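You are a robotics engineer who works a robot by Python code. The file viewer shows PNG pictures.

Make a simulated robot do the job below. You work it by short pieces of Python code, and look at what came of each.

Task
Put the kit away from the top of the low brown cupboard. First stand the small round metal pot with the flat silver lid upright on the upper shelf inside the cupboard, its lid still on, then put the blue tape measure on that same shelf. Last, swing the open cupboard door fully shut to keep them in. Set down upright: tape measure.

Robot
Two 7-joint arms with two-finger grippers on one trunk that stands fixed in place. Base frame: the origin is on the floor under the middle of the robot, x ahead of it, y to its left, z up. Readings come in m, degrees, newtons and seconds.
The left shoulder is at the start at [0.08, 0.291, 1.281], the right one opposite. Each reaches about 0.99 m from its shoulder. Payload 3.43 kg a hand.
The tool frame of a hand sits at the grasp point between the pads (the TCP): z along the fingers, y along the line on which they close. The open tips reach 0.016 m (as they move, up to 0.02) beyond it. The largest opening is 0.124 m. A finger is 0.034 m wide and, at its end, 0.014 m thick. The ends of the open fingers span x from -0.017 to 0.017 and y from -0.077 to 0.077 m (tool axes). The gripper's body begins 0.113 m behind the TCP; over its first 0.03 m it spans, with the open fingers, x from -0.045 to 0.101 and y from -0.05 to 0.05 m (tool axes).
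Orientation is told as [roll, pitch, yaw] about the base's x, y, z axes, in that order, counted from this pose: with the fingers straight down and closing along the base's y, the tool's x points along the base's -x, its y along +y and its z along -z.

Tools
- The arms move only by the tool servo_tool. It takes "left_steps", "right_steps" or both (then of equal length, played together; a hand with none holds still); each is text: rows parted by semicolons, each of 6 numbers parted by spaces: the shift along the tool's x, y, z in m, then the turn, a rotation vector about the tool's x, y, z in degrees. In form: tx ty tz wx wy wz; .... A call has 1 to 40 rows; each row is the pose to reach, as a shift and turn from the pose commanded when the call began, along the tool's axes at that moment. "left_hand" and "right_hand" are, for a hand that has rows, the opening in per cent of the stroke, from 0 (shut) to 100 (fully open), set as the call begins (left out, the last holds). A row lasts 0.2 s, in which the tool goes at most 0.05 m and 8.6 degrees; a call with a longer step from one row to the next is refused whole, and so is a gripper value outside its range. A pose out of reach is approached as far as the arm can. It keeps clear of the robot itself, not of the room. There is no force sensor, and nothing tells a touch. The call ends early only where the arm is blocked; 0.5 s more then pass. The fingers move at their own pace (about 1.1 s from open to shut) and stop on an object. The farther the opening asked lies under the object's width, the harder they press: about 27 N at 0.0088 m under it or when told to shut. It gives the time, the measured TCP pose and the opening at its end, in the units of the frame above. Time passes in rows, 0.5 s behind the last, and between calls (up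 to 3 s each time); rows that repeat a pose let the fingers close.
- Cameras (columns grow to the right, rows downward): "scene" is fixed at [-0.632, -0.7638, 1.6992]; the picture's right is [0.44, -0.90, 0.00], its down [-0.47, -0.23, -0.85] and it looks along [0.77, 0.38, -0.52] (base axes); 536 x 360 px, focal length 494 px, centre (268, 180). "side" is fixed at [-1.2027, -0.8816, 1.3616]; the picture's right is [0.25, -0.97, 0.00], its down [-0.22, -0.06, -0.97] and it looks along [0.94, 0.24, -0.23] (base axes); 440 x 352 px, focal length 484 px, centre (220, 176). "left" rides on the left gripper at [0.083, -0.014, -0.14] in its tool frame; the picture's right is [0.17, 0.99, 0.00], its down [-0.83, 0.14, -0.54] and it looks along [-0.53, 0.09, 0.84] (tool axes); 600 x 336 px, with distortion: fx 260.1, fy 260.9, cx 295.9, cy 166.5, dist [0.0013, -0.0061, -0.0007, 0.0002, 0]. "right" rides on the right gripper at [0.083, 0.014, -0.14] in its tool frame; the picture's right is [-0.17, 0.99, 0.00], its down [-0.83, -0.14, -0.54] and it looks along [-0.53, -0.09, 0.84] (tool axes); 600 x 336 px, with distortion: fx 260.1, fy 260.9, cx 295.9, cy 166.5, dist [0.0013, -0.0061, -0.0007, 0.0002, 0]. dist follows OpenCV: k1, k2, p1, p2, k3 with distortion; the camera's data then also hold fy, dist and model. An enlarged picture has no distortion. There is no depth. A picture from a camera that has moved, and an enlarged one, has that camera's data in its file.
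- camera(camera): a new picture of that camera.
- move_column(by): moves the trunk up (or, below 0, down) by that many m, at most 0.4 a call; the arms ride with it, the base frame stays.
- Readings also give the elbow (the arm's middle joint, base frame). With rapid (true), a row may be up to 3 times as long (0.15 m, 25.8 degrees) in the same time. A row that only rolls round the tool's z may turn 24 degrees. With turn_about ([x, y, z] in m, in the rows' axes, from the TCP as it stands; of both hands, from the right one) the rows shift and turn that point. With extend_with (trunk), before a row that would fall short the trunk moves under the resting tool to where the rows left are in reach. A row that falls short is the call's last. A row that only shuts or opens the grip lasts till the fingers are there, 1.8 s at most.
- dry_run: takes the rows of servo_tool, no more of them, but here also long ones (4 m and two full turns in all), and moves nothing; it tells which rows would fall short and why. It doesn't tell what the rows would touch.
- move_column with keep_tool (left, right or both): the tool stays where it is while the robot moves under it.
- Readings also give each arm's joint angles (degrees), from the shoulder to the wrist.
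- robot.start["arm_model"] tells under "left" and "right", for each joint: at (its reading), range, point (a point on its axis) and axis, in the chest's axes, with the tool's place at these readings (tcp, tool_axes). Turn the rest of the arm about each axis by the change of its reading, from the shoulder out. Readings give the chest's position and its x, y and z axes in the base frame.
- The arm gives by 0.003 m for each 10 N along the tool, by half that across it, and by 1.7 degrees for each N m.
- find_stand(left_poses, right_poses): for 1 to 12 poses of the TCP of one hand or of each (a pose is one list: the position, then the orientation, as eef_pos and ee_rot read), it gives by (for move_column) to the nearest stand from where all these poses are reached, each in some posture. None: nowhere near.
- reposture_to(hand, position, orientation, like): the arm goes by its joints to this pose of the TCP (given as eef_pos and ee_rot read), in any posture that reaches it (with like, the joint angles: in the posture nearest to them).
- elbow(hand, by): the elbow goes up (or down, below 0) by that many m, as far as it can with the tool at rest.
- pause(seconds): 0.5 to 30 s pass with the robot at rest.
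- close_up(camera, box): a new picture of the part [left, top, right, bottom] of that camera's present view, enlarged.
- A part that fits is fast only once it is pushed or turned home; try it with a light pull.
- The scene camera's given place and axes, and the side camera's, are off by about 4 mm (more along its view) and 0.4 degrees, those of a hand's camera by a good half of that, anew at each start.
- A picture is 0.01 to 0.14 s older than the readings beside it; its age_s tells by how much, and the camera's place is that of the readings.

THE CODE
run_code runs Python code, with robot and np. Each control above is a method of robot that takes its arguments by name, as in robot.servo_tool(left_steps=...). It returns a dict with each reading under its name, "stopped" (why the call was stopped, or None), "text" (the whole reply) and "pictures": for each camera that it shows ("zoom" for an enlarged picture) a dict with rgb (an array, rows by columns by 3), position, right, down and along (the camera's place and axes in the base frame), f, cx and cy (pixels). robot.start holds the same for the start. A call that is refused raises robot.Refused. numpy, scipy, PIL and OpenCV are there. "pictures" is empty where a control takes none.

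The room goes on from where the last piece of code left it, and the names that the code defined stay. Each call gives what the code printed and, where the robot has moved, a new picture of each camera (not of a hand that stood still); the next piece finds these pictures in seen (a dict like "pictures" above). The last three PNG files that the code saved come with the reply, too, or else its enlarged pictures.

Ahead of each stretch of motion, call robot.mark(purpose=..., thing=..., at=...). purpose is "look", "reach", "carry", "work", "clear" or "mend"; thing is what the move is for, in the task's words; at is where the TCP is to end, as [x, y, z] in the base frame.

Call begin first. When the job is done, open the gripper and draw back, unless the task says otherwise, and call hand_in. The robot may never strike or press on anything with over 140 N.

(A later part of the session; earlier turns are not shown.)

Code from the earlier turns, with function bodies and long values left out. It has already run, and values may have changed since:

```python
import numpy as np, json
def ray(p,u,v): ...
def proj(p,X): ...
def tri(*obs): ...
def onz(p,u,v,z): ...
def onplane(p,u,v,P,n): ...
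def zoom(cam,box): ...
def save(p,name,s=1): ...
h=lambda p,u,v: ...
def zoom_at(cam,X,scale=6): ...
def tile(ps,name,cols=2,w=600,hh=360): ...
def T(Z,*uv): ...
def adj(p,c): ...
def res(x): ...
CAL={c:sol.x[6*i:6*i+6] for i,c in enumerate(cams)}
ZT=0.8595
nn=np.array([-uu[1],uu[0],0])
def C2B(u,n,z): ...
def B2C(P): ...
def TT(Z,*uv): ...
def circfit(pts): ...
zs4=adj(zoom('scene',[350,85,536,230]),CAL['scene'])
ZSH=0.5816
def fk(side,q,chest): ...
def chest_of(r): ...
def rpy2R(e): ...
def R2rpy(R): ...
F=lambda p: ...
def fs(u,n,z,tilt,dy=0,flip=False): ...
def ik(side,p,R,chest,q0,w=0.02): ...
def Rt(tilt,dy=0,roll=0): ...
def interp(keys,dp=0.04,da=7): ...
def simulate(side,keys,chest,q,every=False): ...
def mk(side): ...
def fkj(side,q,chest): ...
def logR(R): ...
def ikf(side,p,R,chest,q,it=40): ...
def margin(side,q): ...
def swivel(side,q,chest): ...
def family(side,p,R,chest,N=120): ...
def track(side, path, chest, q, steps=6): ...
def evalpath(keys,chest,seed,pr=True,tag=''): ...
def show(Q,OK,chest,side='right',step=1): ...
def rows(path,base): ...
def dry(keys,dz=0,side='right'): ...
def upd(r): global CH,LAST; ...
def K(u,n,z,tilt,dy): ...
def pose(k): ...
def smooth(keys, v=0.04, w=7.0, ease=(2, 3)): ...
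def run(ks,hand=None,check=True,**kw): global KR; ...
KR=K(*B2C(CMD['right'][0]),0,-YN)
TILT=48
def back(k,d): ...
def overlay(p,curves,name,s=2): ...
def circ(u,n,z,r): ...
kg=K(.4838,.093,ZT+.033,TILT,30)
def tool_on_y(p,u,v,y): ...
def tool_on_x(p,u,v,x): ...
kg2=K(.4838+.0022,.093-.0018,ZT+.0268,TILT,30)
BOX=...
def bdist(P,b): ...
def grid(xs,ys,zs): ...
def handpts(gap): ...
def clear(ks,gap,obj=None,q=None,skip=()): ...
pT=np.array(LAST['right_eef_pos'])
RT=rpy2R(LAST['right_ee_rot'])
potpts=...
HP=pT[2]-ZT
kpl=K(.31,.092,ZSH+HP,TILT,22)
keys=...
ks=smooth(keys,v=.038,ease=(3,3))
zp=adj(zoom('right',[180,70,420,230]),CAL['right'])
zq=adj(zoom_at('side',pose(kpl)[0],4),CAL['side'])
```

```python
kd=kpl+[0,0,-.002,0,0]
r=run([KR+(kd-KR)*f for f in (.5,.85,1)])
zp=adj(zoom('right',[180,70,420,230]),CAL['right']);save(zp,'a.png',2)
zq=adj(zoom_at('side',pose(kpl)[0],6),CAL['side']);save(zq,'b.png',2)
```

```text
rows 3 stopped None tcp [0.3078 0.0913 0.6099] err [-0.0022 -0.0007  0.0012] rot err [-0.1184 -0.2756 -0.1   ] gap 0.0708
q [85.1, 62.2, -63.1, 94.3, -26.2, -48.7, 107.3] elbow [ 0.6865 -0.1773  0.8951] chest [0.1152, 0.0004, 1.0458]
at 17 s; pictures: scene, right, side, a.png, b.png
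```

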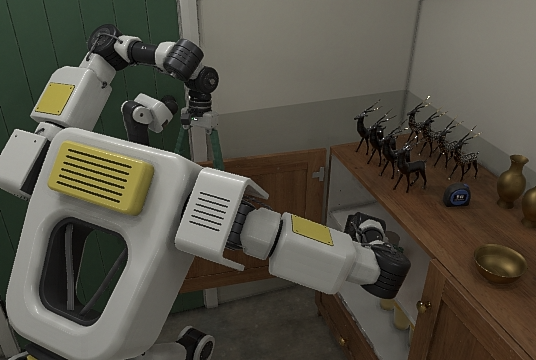

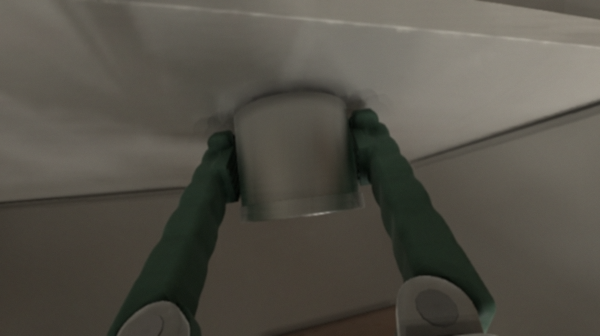

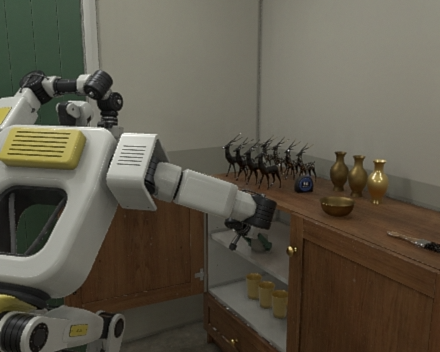

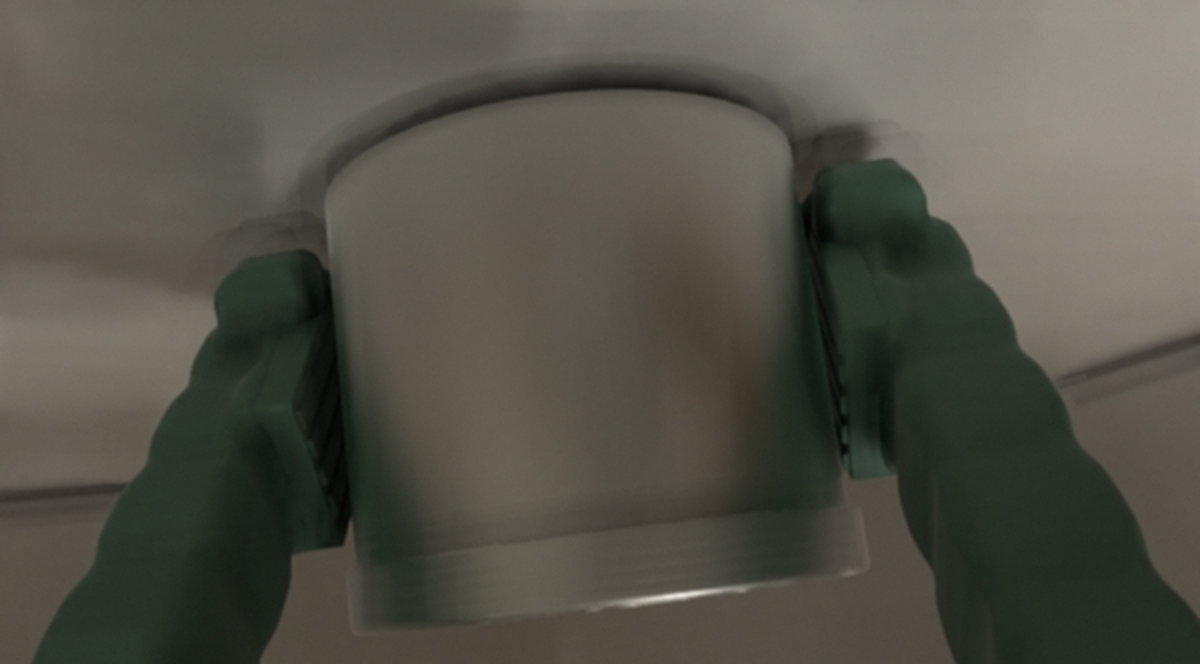

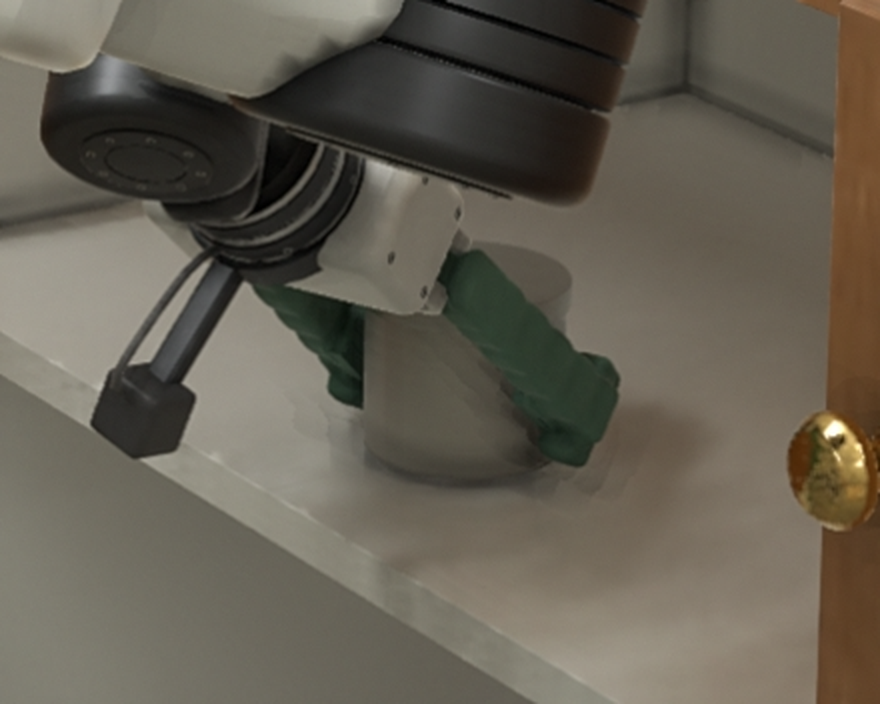

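```python
pr=adj(seen['right'],CAL['right'])
g=pr['rgb'].astype(float).mean(2)
for u in (200,260,320,400,460,520,580):
    v0=int(18+(u-300)*0.09);lo=max(0,v0-7);v=lo+np.argmax(g[lo:v0+8,u-3:u+4].mean(1))
    print(u,v,B2C(onplane(pr,u,v,C2B(0,.0115,0),nn)),B2C(onz(pr,u,v,ZSH)))
# shelf edge as the side camera sees it
for u,v in [(100,390),(360,540),(600,692)]:print('side',B2C(onplane(zq,u/2,v/2,C2B(0,.0115,0),nn)))
print('pot bottom',[B2C(onplane(zq,460/2,v/2,C2B(.3068,.0941,0)+.0365*np.array([-.98,-.17,0]),np.array([.98,.17,0]))) for v in (478,486)])
```

```text
200 9 [0.3566 0.0115 0.5798] [0.3565 0.0094 0.5816]
260 14 [0.3385 0.0115 0.5795] [0.3391 0.0091 0.5816]
320 20 [0.318  0.0115 0.5796] [0.3192 0.0092 0.5816]
400 28 [0.2856 0.0115 0.5797] [0.2878 0.0093 0.5816]
460 33 [0.2563 0.0115 0.5793] [0.26   0.0088 0.5816]
520 39 [0.2213 0.0115 0.5791] [0.2265 0.0087 0.5816]
580 46 [0.1781 0.0115 0.5793] [0.1846 0.0088 0.5816]
side [0.1921 0.0115 0.5809]
side [0.3647 0.0115 0.5837]
side [0.5047 0.0115 0.5813]
pot bottom [array([0.3362, 0.0728, 0.5841]), array([0.3362, 0.0728, 0.5811])]
at 17 s; pictures: none, as the robot has not moved
```

```python
kd=kd+[0,0,-.0022,0,0]
r=run([kd])
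ZT2=[adj(zoom_at(c,C2B(.462,.2,.89),6),CAL[c]) for c in ('scene','side')]
save(ZT2[0],'a.png',2);save(ZT2[1],'b.png',2)
zp=adj(zoom('right',[180,70,420,230]),CAL['right']);save(zp,'c.png',2)
```

```text
rows 1 stopped None tcp [0.3085 0.0932 0.6077] err [-0.0015  0.0012  0.0012] rot err [-0.0789 -0.1838 -0.1   ] gap 0.0708
q [84.9, 62.2, -63.3, 94.1, -25.7, -48.7, 107.0] elbow [ 0.6863 -0.1812  0.8959] chest [0.1152, 0.0004, 1.0458]
at 17 s; pictures: scene, side, a.png, b.png, c.png
```

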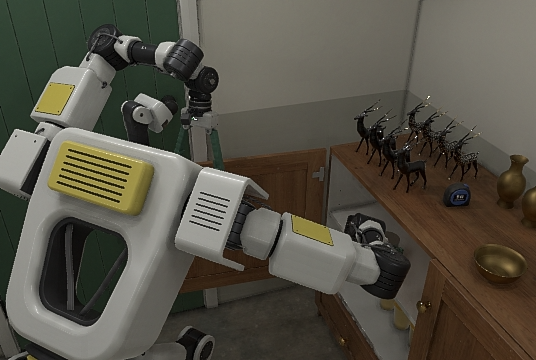

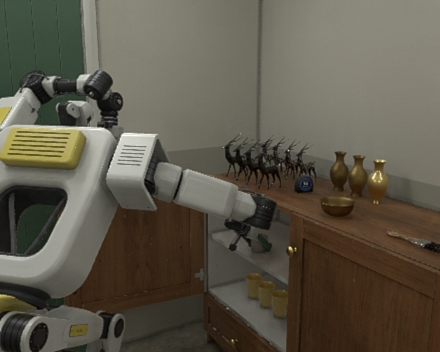

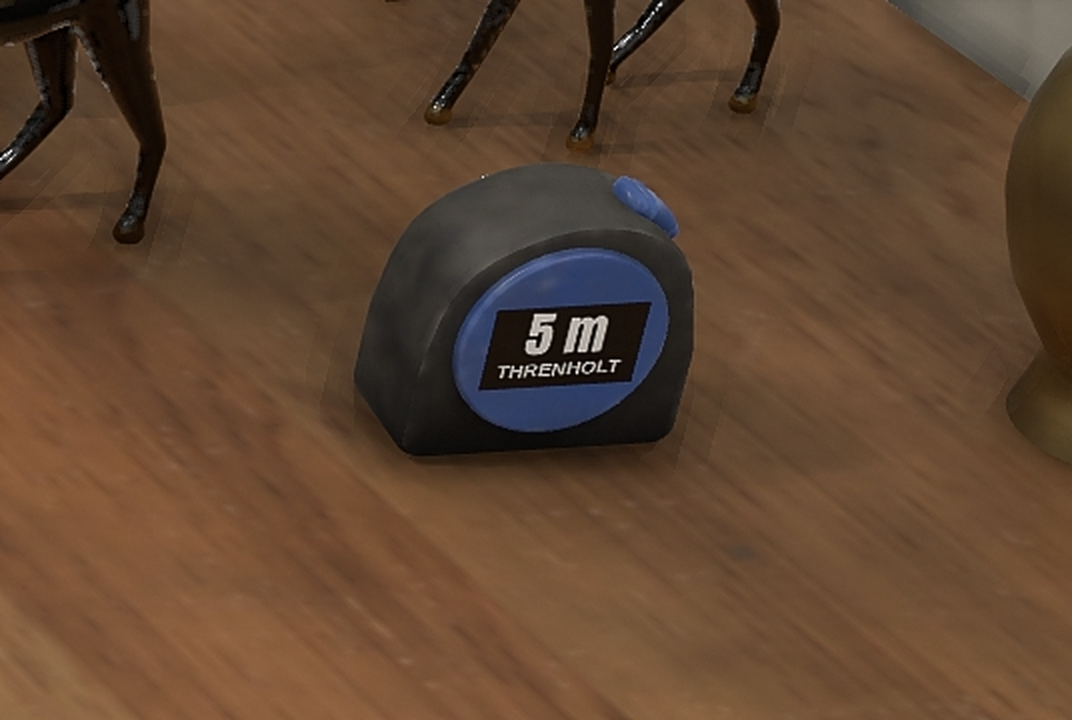

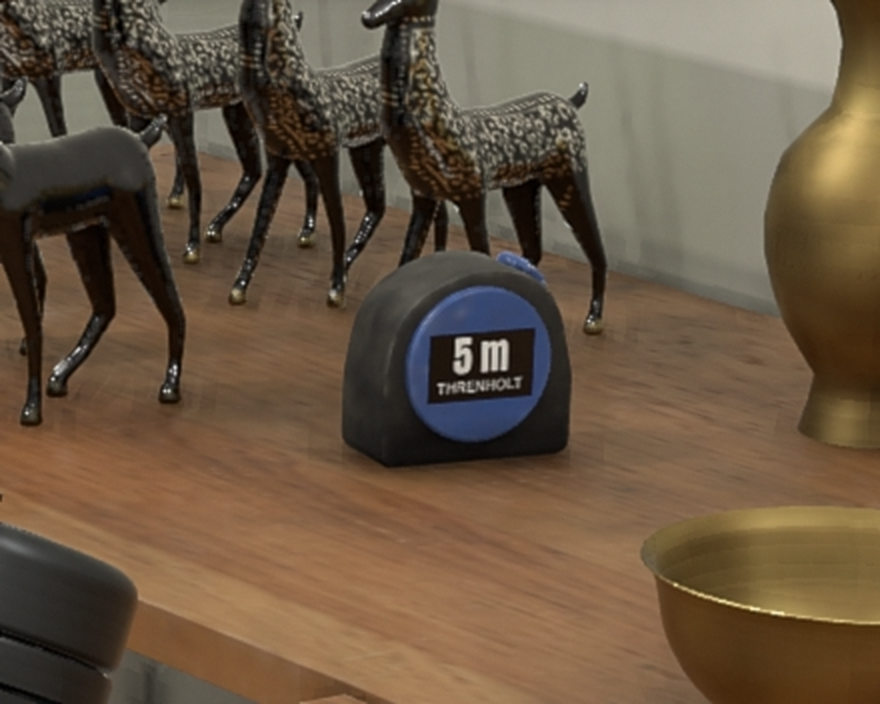

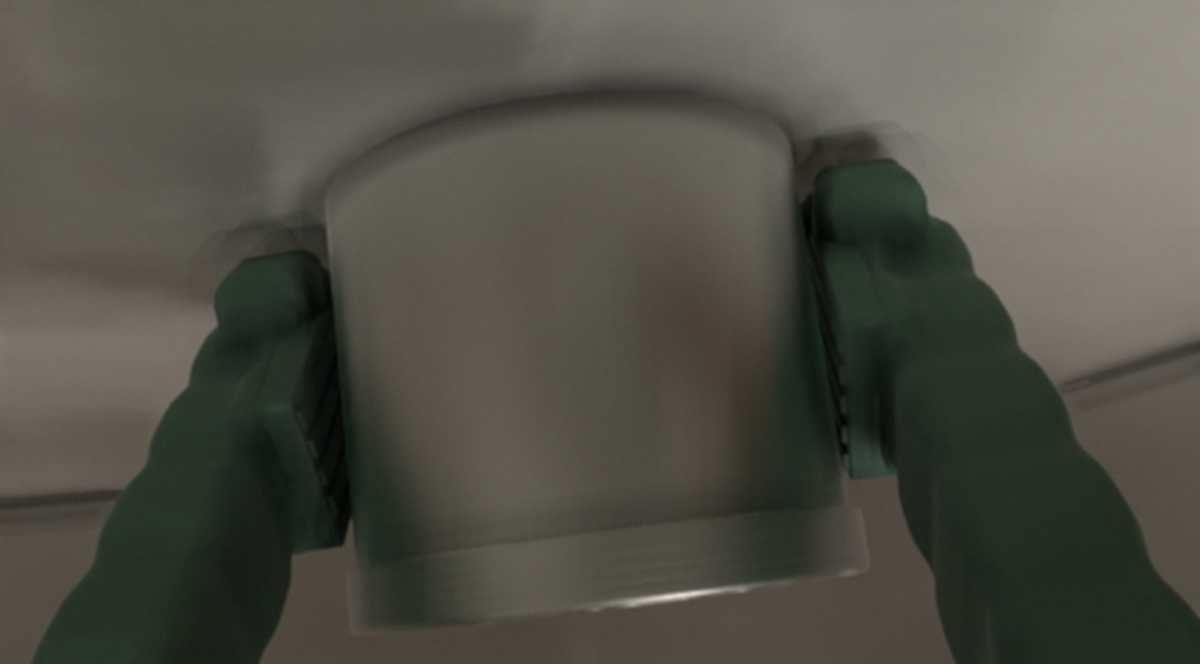

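```python
DROP=0.8886-0.6077
A,B=ZT2
for nm,a_,b_ in [('lblTL',(498,311),(430,336)),('lblTR',(652,302),(535,327)),('lblBL',(479,391),(428,404)),('lblBR',(631,381),(532,394)),('botNR',(408,454),(386,466)),('botFR',(662,440),(565,451)),('botNL',(356,385),(344,440))]:
    P,e=tri(h(A,*a_),h(B,*b_));print(nm,B2C(P),e,B2C(onz(A,a_[0]/2-.25,a_[1]/2-.25,ZT if nm[0]=='b' else (0.904 if nm[3]=='T' else .886))))
# directions from level lines
for z,(a_,b_) in ((.904,((498,311),(652,302))),(.886,((479,391),(631,381))),(ZT,((415,455),(655,441)))):
    d=B2C(onz(A,b_[0]/2,b_[1]/2,z))-B2C(onz(A,a_[0]/2,a_[1]/2,z));print('dir',np.degrees(np.arctan2(d[0],d[1])))
```

```text
lblTL [0.4745 0.1739 0.9085] [0.0003, 0.0003] [0.4689 0.1787 0.904 ]
lblTR [0.4834 0.2114 0.9089] [0.0002, 0.0002] [0.4774 0.217  0.904 ]
lblBL [0.4748 0.1738 0.8852] [0.0004, 0.0004] [0.4755 0.1726 0.886 ]
lblBR [0.4835 0.2112 0.8858] [0.0003, 0.0003] [0.4836 0.2107 0.886 ]
botNR [0.4666 0.1639 0.8633] [0.0002, 0.0002] [0.4621 0.1678 0.8595]
botFR [0.4816 0.2279 0.8634] [0.0007, 0.0007] [0.4768 0.2316 0.8595]
botNL [0.4395 0.1676 0.8657] [0.0003, 0.0003] [0.4319 0.174  0.8595]
dir 12.527273789673147
dir 11.953051320377888
dir 12.739995056776564
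at 17 s; pictures: none, as the robot has not moved
```

```python
kt=K(.4600,.189,ZT+.045,TILT,-12.5)
ktp=back(kt,.075)+[0,0,0,0,3];print(ktp)
BOX['pot']=([.27,.058,ZSH],[.345,.133,ZSH+.065]);BOX['deer']=([.05,.04,.86],[.363,.38,1.045])
BOX['tape']=([.44,.16,ZT],[.485,.238,ZT+.075])
keys=[KR,K(.329,.045,.63,TILT,23),K(.355,-.04,.675,TILT,36),K(.40,-.085,.79,TILT,50),K(.44,-.075,.90,TILT,48),K(.455,.02,.955,TILT,24),ktp]
ks=smooth(keys,v=.044,w=7.8,ease=(2,2))
Q=clear(ks+smooth([ktp,kt]),.097)
print(np.round(Q[-14:]))
print(dry([pose(k) for k in ks+[kt]])['text'])
```

```text
[ 0.4479  0.1346  0.9547 48.     -9.5   ]
n 24 ik False margin 0 {('hand', 'top'): (np.float64(0.018), 8), ('hand', 'shelf'): (np.float64(0.006), 0), ('hand', 'deer'): (np.float64(0.016), 21), ('hand', 'pot'): (np.float64(0.0), 0), ('hand', 'tape'): (np.float64(0.016), 23), ('wrist', 'deer'): (np.float64(0.021), 23), ('fore', 'deer'): (np.float64(0.014), 23)}
[[ 89. 113. -36. 136. -49.  -8. 127.]
 [ 81. 110. -24. 133. -57. -10. 134.]
 [ 68. 107.  -8. 129. -65. -14. 142.]
 [ 51. 110.   5. 125. -66. -17. 149.]
 [ 38. 117.  10. 120. -63. -18. 158.]
 [ 28. 122.  15. 114. -64. -19. 166.]
 [ 17. 123.  27. 107. -72. -20. 172.]
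 [  1. 119.  48. 100. -84. -25. 172.]
 [ -1. 121.  49.  96. -84. -25. 172.]
 [ -3. 120.  51.  95. -84. -26. 172.]
 [ -4. 121.  48.  93. -81. -26. 172.]
 [ -5. 122.  46.  90. -77. -26. 170.]
 [ -8. 122.  47.  87. -76. -27. 169.]
 [-10. 121.  49.  86. -75. -28. 168.]]
right hand would fall short: row 19 (row 19: joint 5, 7 at its end (1 is at the shoulder); short by 0.003 m and 2.0 degrees; another posture of the arm reaches the last pose; with extend_with the robot looks for a place from which the rows are in reach)
at 17 s; pictures: scene, side
```

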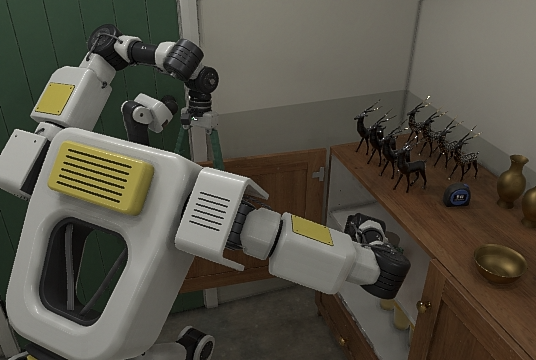

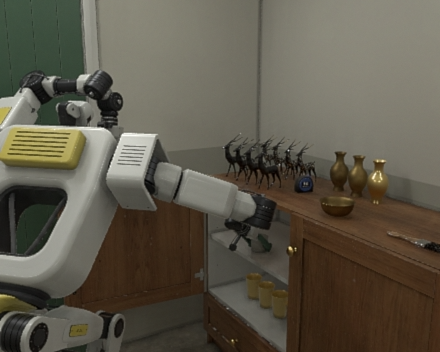

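```python
BOX['deer']=([.05,.04,.86],[.362,.38,1.01]);BOX['antler']=([.05,.08,1.0],[.365,.38,1.045])
T2=47
kt=K(.4605,.189,ZT+.045,T2,-9.5)
ktp=K(.458,.135,.953,T2,-1)
keys=[KR,K(.329,.045,.63,TILT,23),K(.355,-.045,.675,TILT,36),K(.40,-.095,.79,TILT,50),K(.44,-.088,.905,TILT,49),K(.46,.02,.952,T2,27),ktp]
ks=smooth(keys,v=.044,w=7.8,ease=(2,2))
Q=clear(ks+smooth([ktp,kt]),.097,skip=('pot',))
print(np.round(Q[-10:]))
print(dry([pose(k) for k in ks+smooth([ktp,kt])])['text'])
# fingers against the round pot on the way out
H=handpts(.097)
for k in ks[:5]:
    p,R=pose(k);X_=B2C(p+H@R.T);m=X_[:,2]<ZSH+.068
    print(np.round(k,3),(np.hypot(X_[m,0]-.3075,X_[m,1]-.096).min()-.0375) if m.any() else None)
```

```text
n 24 ik True margin 3 {('hand', 'top'): (np.float64(0.02), 23), ('hand', 'shelf'): (np.float64(0.006), 0), ('hand', 'deer'): (np.float64(0.026), 23), ('hand', 'tape'): (np.float64(0.018), 23), ('hand', 'antler'): (np.float64(0.027), 23), ('wrist', 'deer'): (np.float64(0.037), 23), ('wrist', 'antler'): (np.float64(0.034), 23), ('fore', 'deer'): (np.float64(0.042), 23), ('fore', 'antler'): (np.float64(0.043), 23)}
[[ 50. 115.  -1. 122. -58. -14. 148.]
 [ 38. 118.   7. 116. -59. -16. 154.]
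 [ 28. 122.  13. 110. -61. -16. 161.]
 [ 22. 125.  17. 105. -62. -16. 165.]
 [ 18. 126.  19. 102. -64. -16. 167.]
 [ 16. 125.  21. 100. -64. -17. 167.]
 [ 12. 126.  23.  97. -64. -17. 168.]
 [  7. 126.  25.  93. -64. -18. 169.]
 [  3. 127.  27.  90. -64. -18. 169.]
 [  1. 126.  29.  88. -64. -19. 169.]]
every row is in reach
[ 0.315  0.08   0.612 48.    22.078] 0.010058797722827341
[ 0.325  0.057  0.624 48.    22.607] 0.013391890611416109
[ 0.336  0.021  0.641 48.    24.933] 0.03267165523026725
[ 0.345 -0.017  0.656 48.    30.53 ] 0.07952756565236416
[ 0.357 -0.049  0.68  48.    36.93 ] None
at 17 s; pictures: scene, side
```

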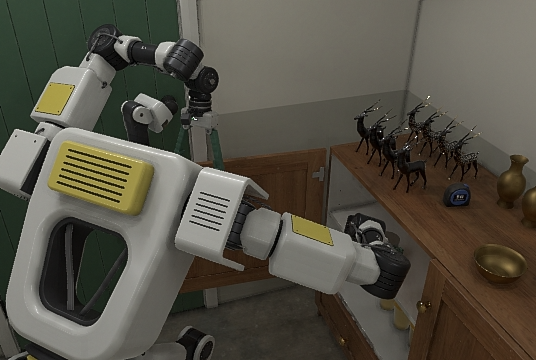

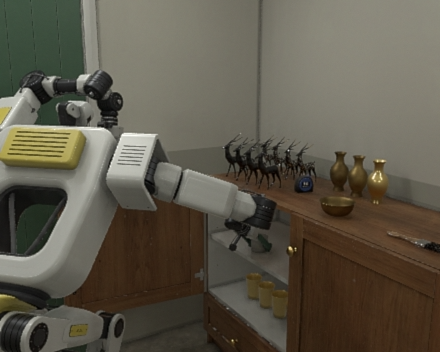

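```python
robot.mark(purpose='clear',thing='small round metal pot',at=F(pose(KR)[0]))
r=run([KR],hand=79)
if r['right_finger_gap']>.09:
    robot.mark(purpose='reach',thing='blue tape measure',at=F(pose(kt)[0]))
    r=run(ks)
    zp=adj(zoom('right',[190,40,420,190]),CAL['right']);save(zp,'a.png',2)
    zq=adj(zoom_at('side',pose(kpl)[0],6),CAL['side']);save(zq,'b.png',2)
```

```text
rows 1 stopped None tcp [0.3084 0.0932 0.6078] err [-0.0016  0.0012  0.0013] rot err [-0.1184 -0.2756 -0.1   ] gap 0.0978
q [84.9, 62.1, -63.2, 94.1, -25.7, -48.7, 107.0] elbow [ 0.6863 -0.1812  0.8959] chest [0.1151, 0.0005, 1.0458]
rows 19 stopped None tcp [0.4562 0.137  0.9541] err [-0.0018  0.002   0.0011] rot err [0.1194 0.0202 0.2731] gap 0.0978
q [18.6, 126.1, 18.6, 101.9, -63.0, -15.3, 167.0] elbow [ 0.6953 -0.2195  1.2384] chest [0.115, 0.0006, 1.0459]
at 23 s; pictures: scene, right, side, a.png, b.png
```

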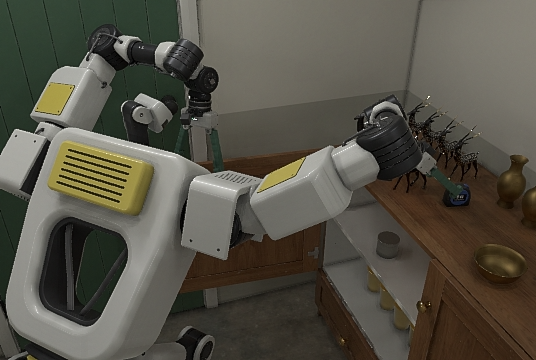

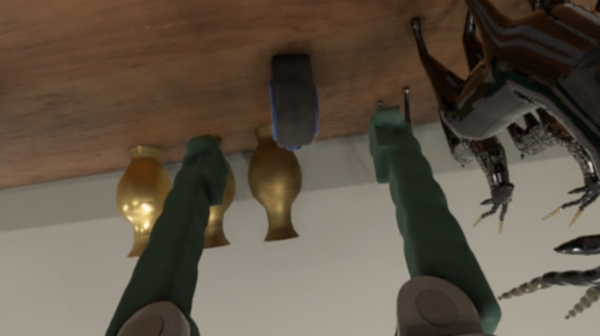

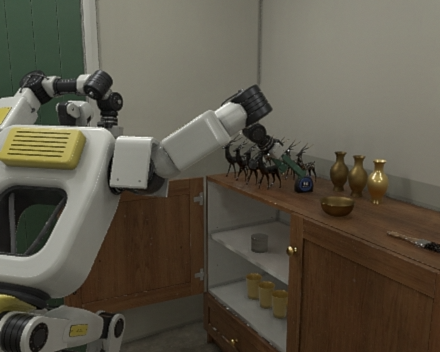

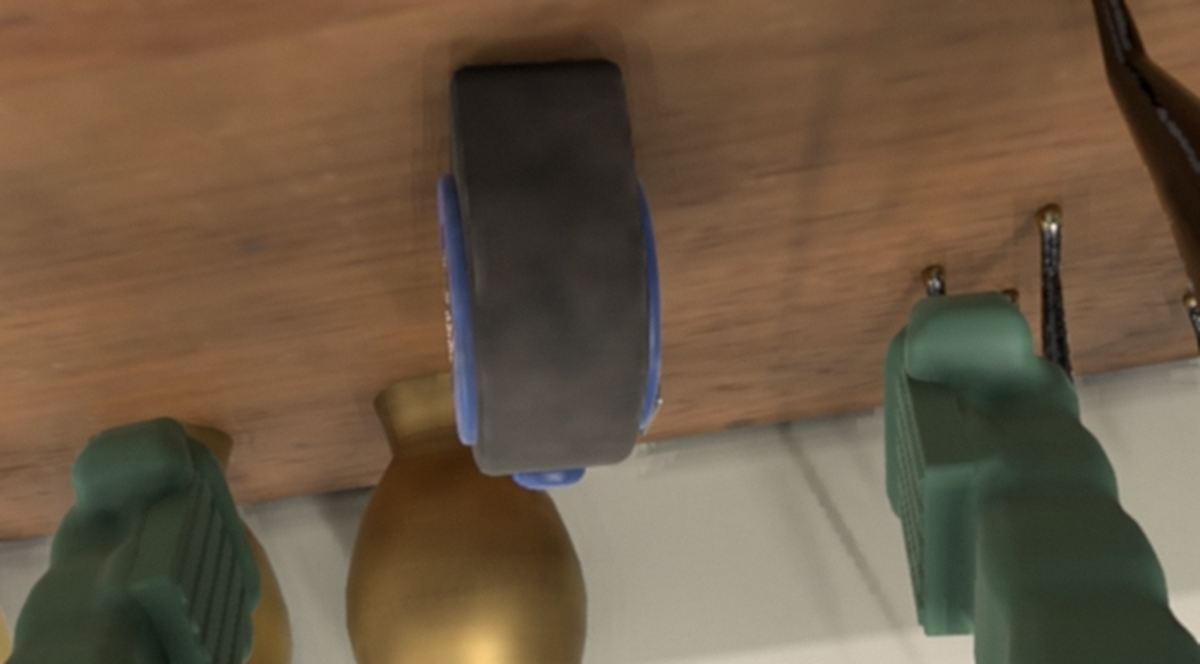

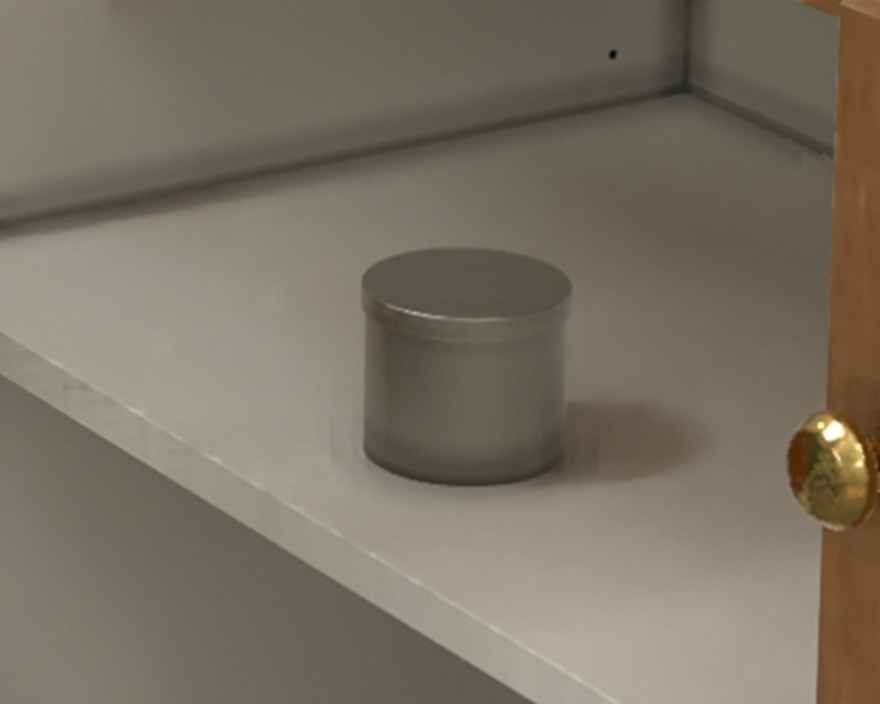

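```python
print('near corners',B2C(onz(zp,455/2,70/2,ZT+.002)),B2C(onz(zp,619/2,63/2,ZT+.002)))
print('disc right near',B2C(tri(h(zp,448,290),h(A,456,360))[0]),'button',B2C(tri(h(zp,550,482),h(A,622,181),h(B,503,255))[0]))
pr=adj(seen['right'],CAL['right'])
for nm,o in [('a',(534,262)),('b',(506,230))]:
    for uv in [(499,296),(565,317)]:
        P,e=tri((pr,*uv),h(zs4,*o));print(nm,uv,B2C(P),e)
print('deer right side',B2C(onplane(pr,440,115,C2B(0,.155,0),nn)))
c=np.array([.4614,.1965]);d=np.array([np.sin(np.radians(12.5)),np.cos(np.radians(12.5))]);w=np.array([d[1],-d[0]])
def tp(a,b,z):q=c+a*d+b*w;return C2B(q[0],q[1],z)
cur=[[tp(.027*np.cos(a),s*.018,.897+.027*np.sin(a)) for a in np.linspace(0,2*np.pi,40)] for s in(-1,1)]+[[tp(a,b,ZT) for a,b in[(-.035,-.016),(-.035,.016),(.035,.016),(.035,-.016),(-.035,-.016)]]]
overlay(zp,cur,'a.png')
```

```text
near corners [0.4681 0.1634 0.8615] [0.4386 0.1704 0.8615]
disc right near [0.4751 0.1644 0.8998] button [0.4642 0.2123 0.9295]
a (499, 296) [0.3579 0.1354 1.044 ] [0.0008, 0.0008]
a (565, 317) [0.3471 0.1293 1.047 ] [0.0116, 0.0116]
b (499, 296) [0.3474 0.1326 1.0514] [0.0131, 0.0131]
b (565, 317) [0.3328 0.1303 1.0546] [0.0003, 0.0003]
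deer right side [0.3574 0.155  0.9344]
at 23 s; pictures: a.png
```

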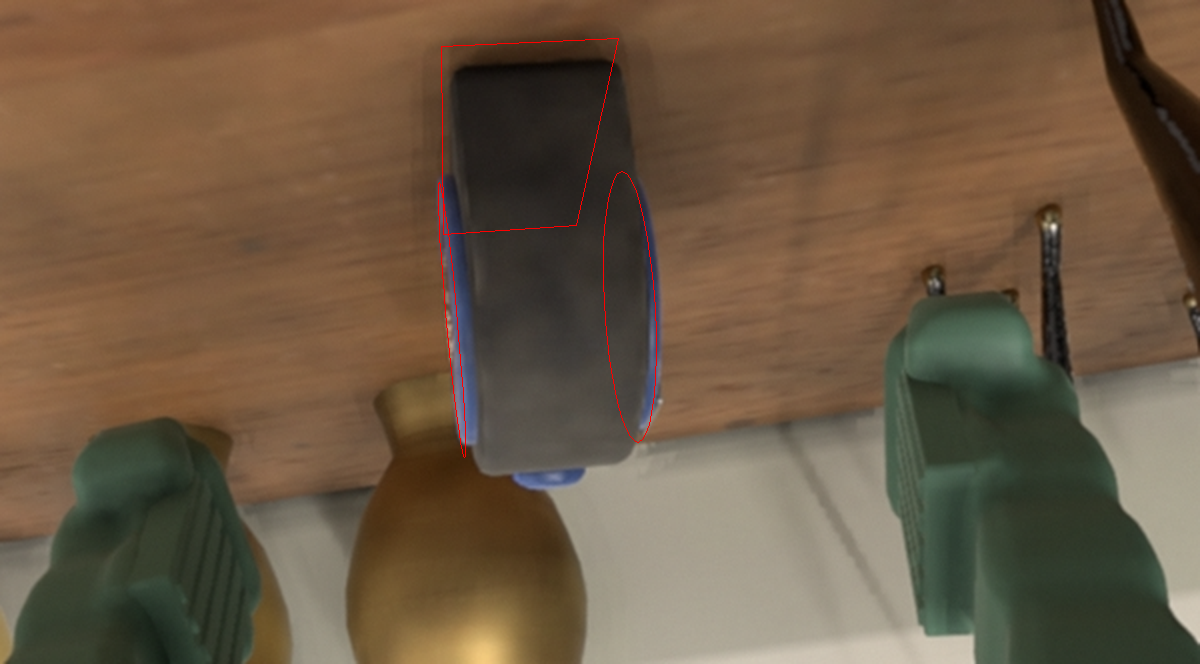

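```python
kt=K(.4610,.189,ZT+.042,T2,-10.5)
r=run(smooth([KR,kt],v=.028,ease=(1,3)),hand=52)
if r is not None and r['stopped'] is None:
    r=run([kt],hand=0)
    zp=adj(zoom('right',[180,70,420,230]),CAL['right']);save(zp,'a.png',2)
    zq=adj(zoom_at('side',pose(kt)[0],6),CAL['side']);save(zq,'b.png',2)
```

```text
rows 5 stopped None tcp [0.4607 0.189  0.9017] err [-0.0003 -0.      0.0002] rot err [ 0.2738 -0.227  -0.2346] gap 0.0649
q [2.0, 129.4, 23.6, 88.6, -61.4, -16.5, 172.8] elbow [ 0.6361 -0.1833  1.2139] chest [0.1162, -0.0012, 1.0469]
rows 1 stopped None tcp [0.4602 0.1889 0.902 ] err [-0.0008 -0.0001  0.0005] rot err [-0.077   0.1126 -0.0463] gap 0.0319
q [1.8, 129.8, 23.6, 88.4, -61.6, -16.2, 172.7] elbow [ 0.634 -0.183  1.212] chest [0.1163, -0.0011, 1.0468]
at 25 s; pictures: scene, right, side, a.png, b.png
```

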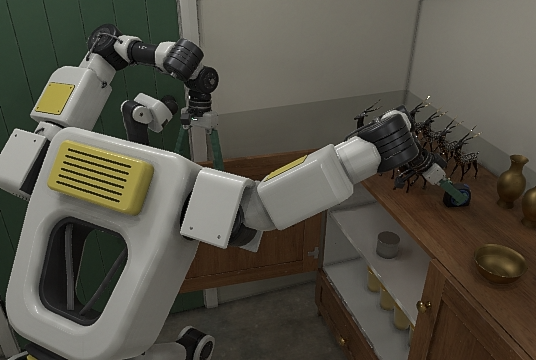

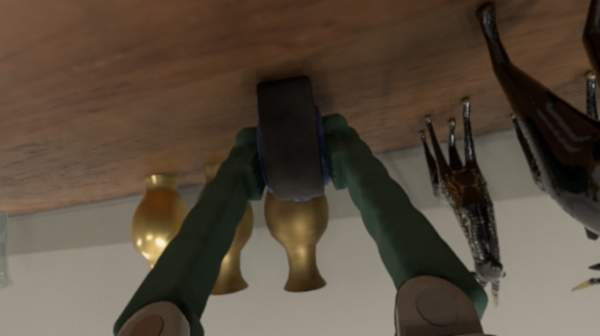

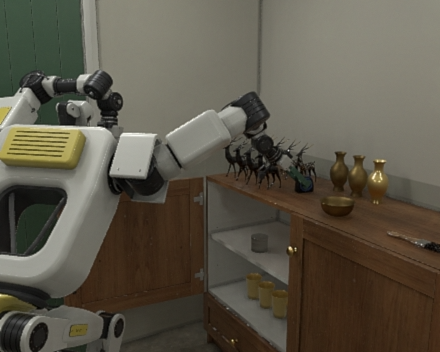

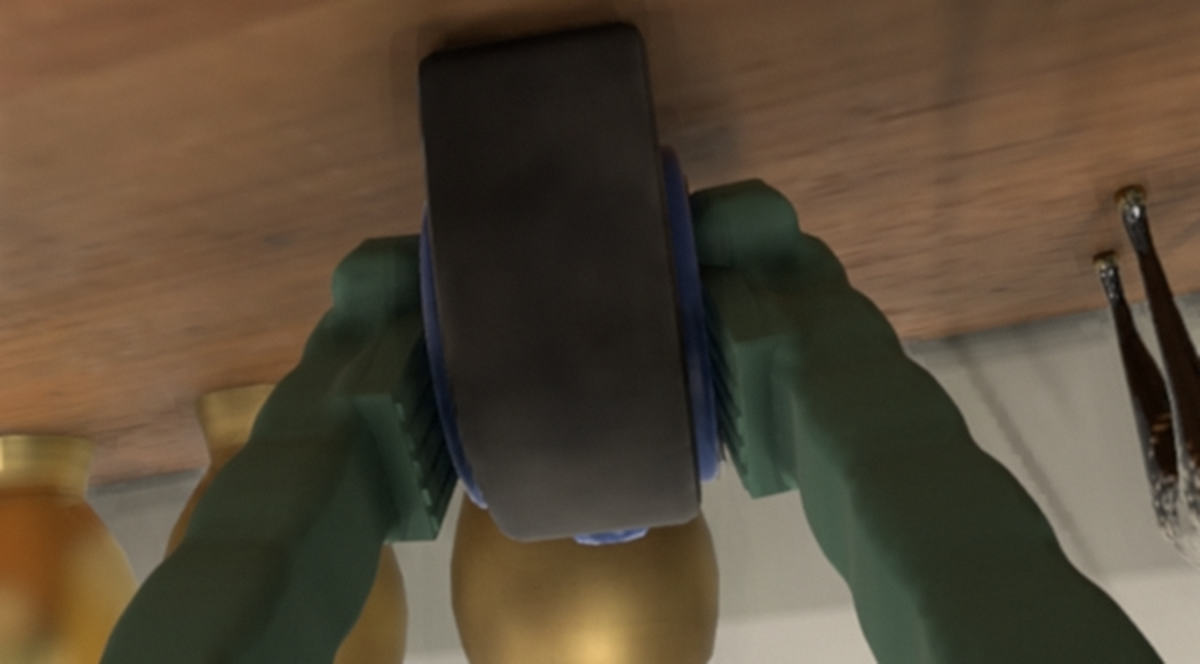

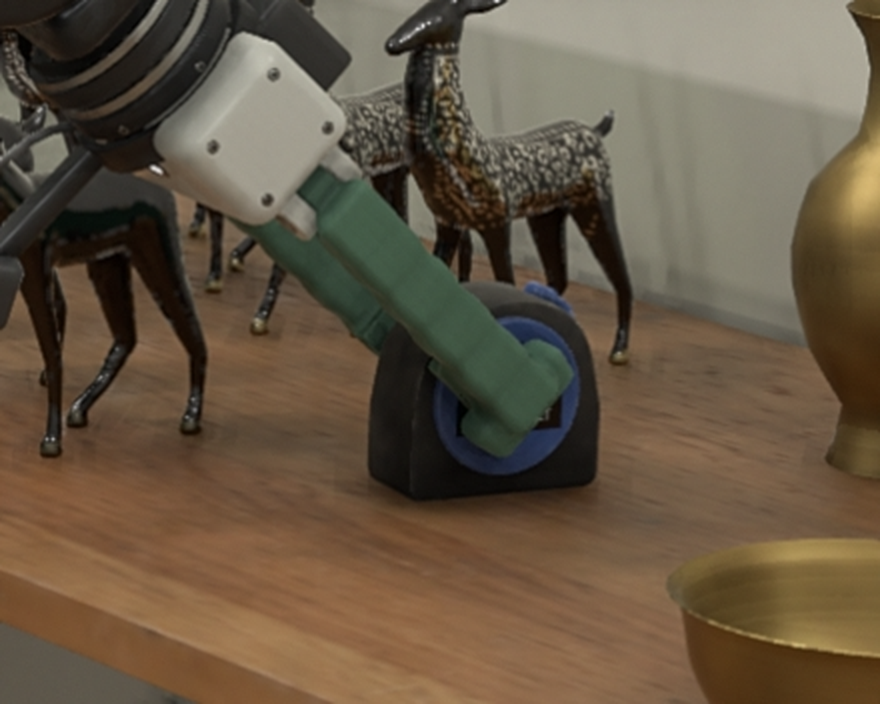

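```python
zt_ref=zp
pT=np.array(LAST['right_eef_pos']);RT=rpy2R(LAST['right_ee_rot'])
tpts=(np.array([tp(a,b,z) for a in(-.036,.04) for b in(-.019,.019) for z in(ZT,ZT+.04,ZT+.075)])-pT)@RT
ktl=K(.425,.086,pT[2]-DROP,T2,17)
keys=[KR,K(.461,.172,.925,T2,-5),K(.462,.07,.935,T2,20),K(.452,-.05,.932,T2,50),K(.43,-.09,.87,T2,57),K(.405,-.082,.72,T2,52),K(.415,-.01,.655,T2,35),ktl+[0,0,.013,0,0]]
ks=smooth(keys,v=.04,w=7.5,ease=(3,3))
Q=clear(ks[1:],.036,tpts,skip=('tape',))
print(np.round(Q[::2]))
print(dry([pose(k) for k in ks+[ktl]])['text'])
```

```text
n 22 ik True margin 0 {('hand', 'top'): (np.float64(0.04), 0), ('hand', 'shelf'): (np.float64(0.028), 21), ('hand', 'deer'): (np.float64(0.036), 0), ('hand', 'pot'): (np.float64(0.037), 19), ('hand', 'antler'): (np.float64(0.037), 0), ('wrist', 'top'): (np.float64(0.048), 21), ('wrist', 'deer'): (np.float64(0.049), 0), ('wrist', 'antler'): (np.float64(0.045), 0), ('fore', 'top'): (np.float64(0.04), 21), ('obj', 'top'): (np.float64(0.022), 0), ('obj', 'shelf'): (np.float64(0.01), 21), ('obj', 'pot'): (np.float64(0.037), 18)}
[[  8. 126.  24.  94. -63. -18. 167.]
 [ 22. 116.  21. 106. -63. -20. 156.]
 [ 45. 102.  12. 118. -69. -20. 141.]
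 [ 15.  85.  59. 124. -83. -15. 126.]
 [  8.  78.  72. 130. -84.  -4. 116.]
 [  2.  73.  69. 137. -75.  -6. 110.]
 [ -6.  72.  58. 136. -60. -17. 103.]
 [ -8.  73.  40. 133. -41. -27.  94.]
 [  1.  79.  16. 125. -23. -36.  95.]
 [ 33.  72.  -9. 114. -29. -45. 100.]
 [ 45.  67. -15. 106. -33. -49. 102.]]
every row is in reach
at 25 s; pictures: scene, side
```

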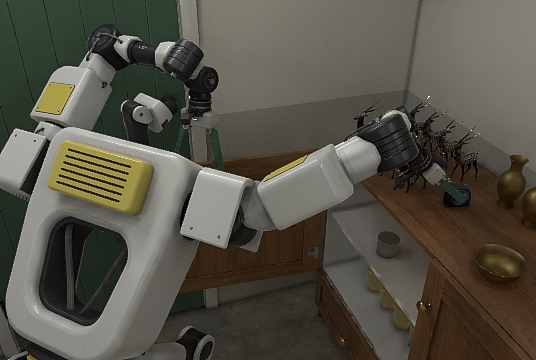

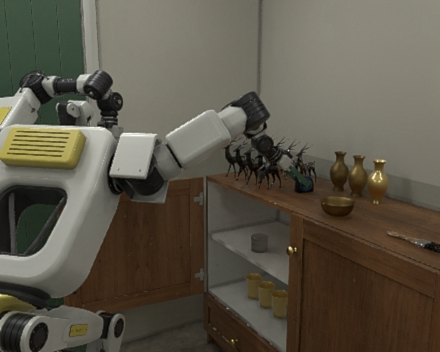

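```python
robot.mark(purpose='carry',thing='blue tape measure',at=F(pose(ktl)[0]))
r=run(ks)
zp=adj(zoom('right',[180,70,420,230]),CAL['right']);save(zp,'a.png',2)
zq=adj(zoom_at('side',pose(ktl)[0],5),CAL['side']);save(zq,'b.png',2)
```

```text
rows 23 stopped None tcp [0.4234 0.0856 0.634 ] err [-0.0016 -0.0004 -0.0001] rot err [ 0.0728 -0.1525  0.1464] gap 0.0319
q [42.4, 59.3, -5.6, 103.8, -35.6, -52.3, 93.6] elbow [ 0.7717 -0.2631  0.837 ] chest [0.1163, -0.0012, 1.0472]
at 31 s; pictures: scene, right, side, a.png, b.png
```

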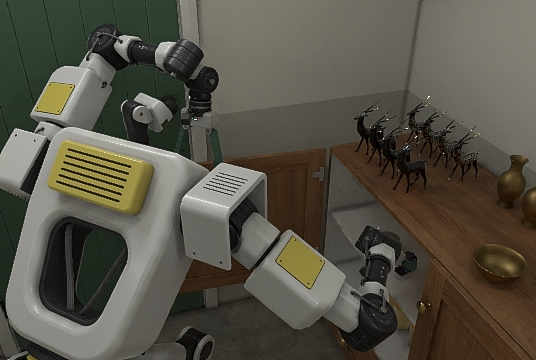

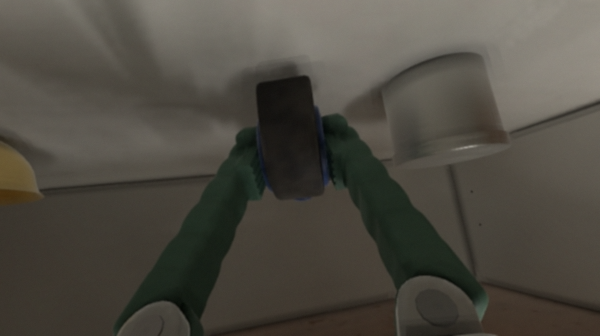

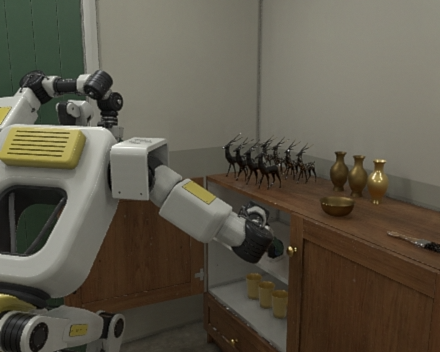

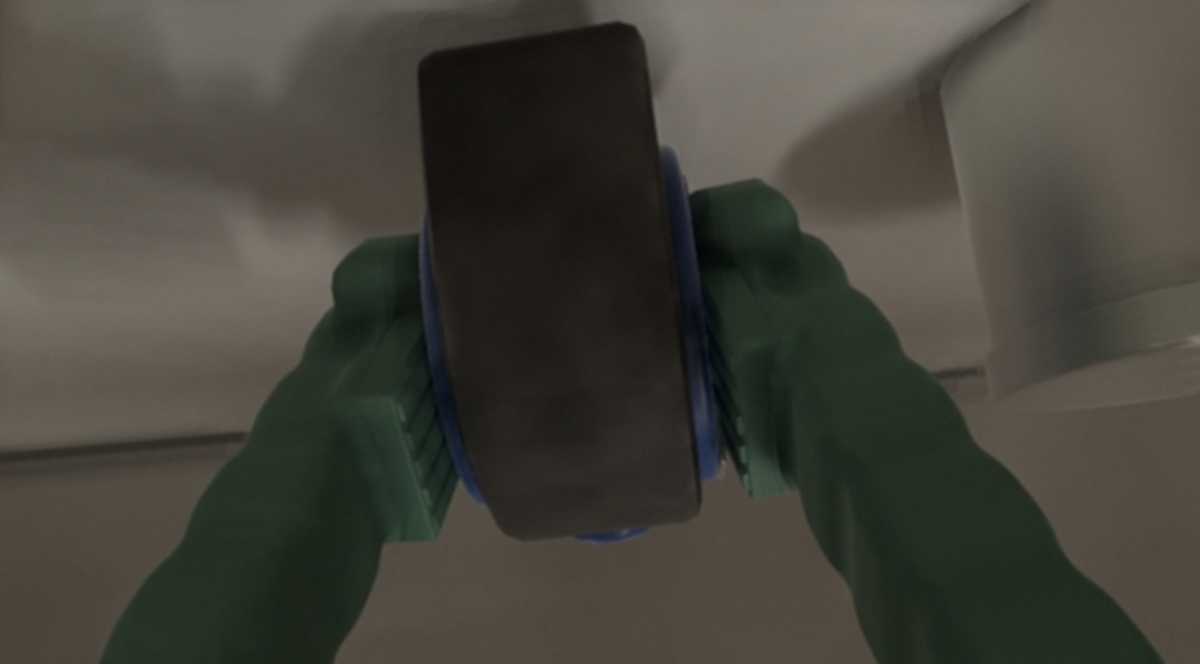

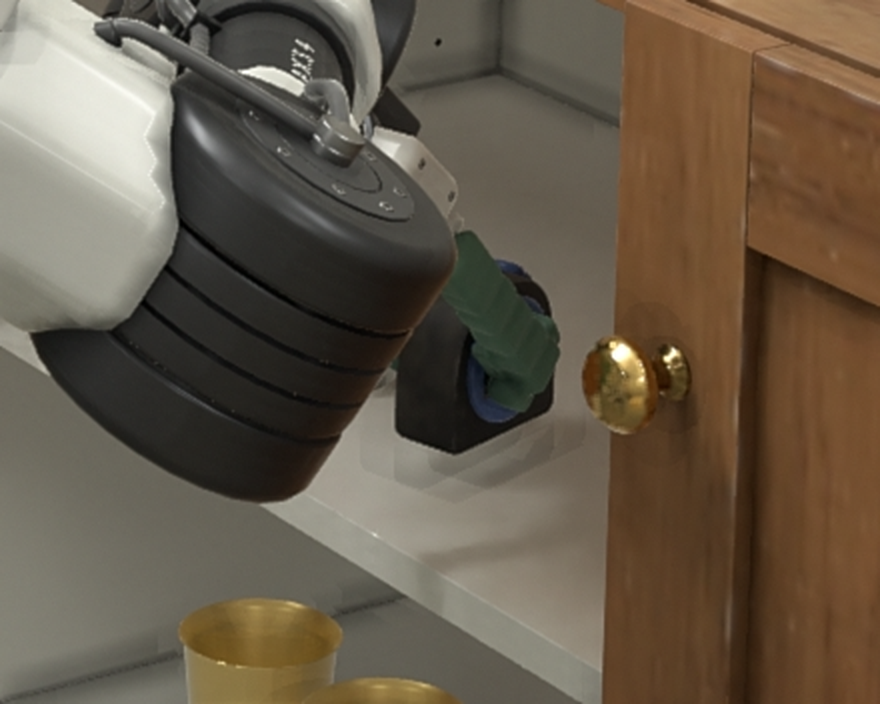

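```python
kd=ktl+[0,0,-.0005,0,0]
r=run([KR+(kd-KR)*f for f in (.5,.85,1)])
zp=adj(zoom('right',[180,40,420,200]),CAL['right']);save(zp,'a.png',2)
zk=adj(zoom('side',[0,230,160,352]),CAL['side']);save(zk,'b.png',2)
zlk=adj(robot.camera(camera='left')['pictures']['left'],CAL['left']);save(zlk,'c.png',2)
```

```text
rows 3 stopped None tcp [0.4236 0.0866 0.622 ] err [-0.0014  0.0006  0.0014] rot err [ 0.0728 -0.1525  0.1464] gap 0.0319
q [41.9, 58.8, -6.9, 102.8, -32.1, -51.7, 91.2] elbow [ 0.773  -0.2656  0.8338] chest [0.1161, -0.001, 1.0473]
at 32 s; pictures: scene, right, side, a.png, b.png, c.png
```

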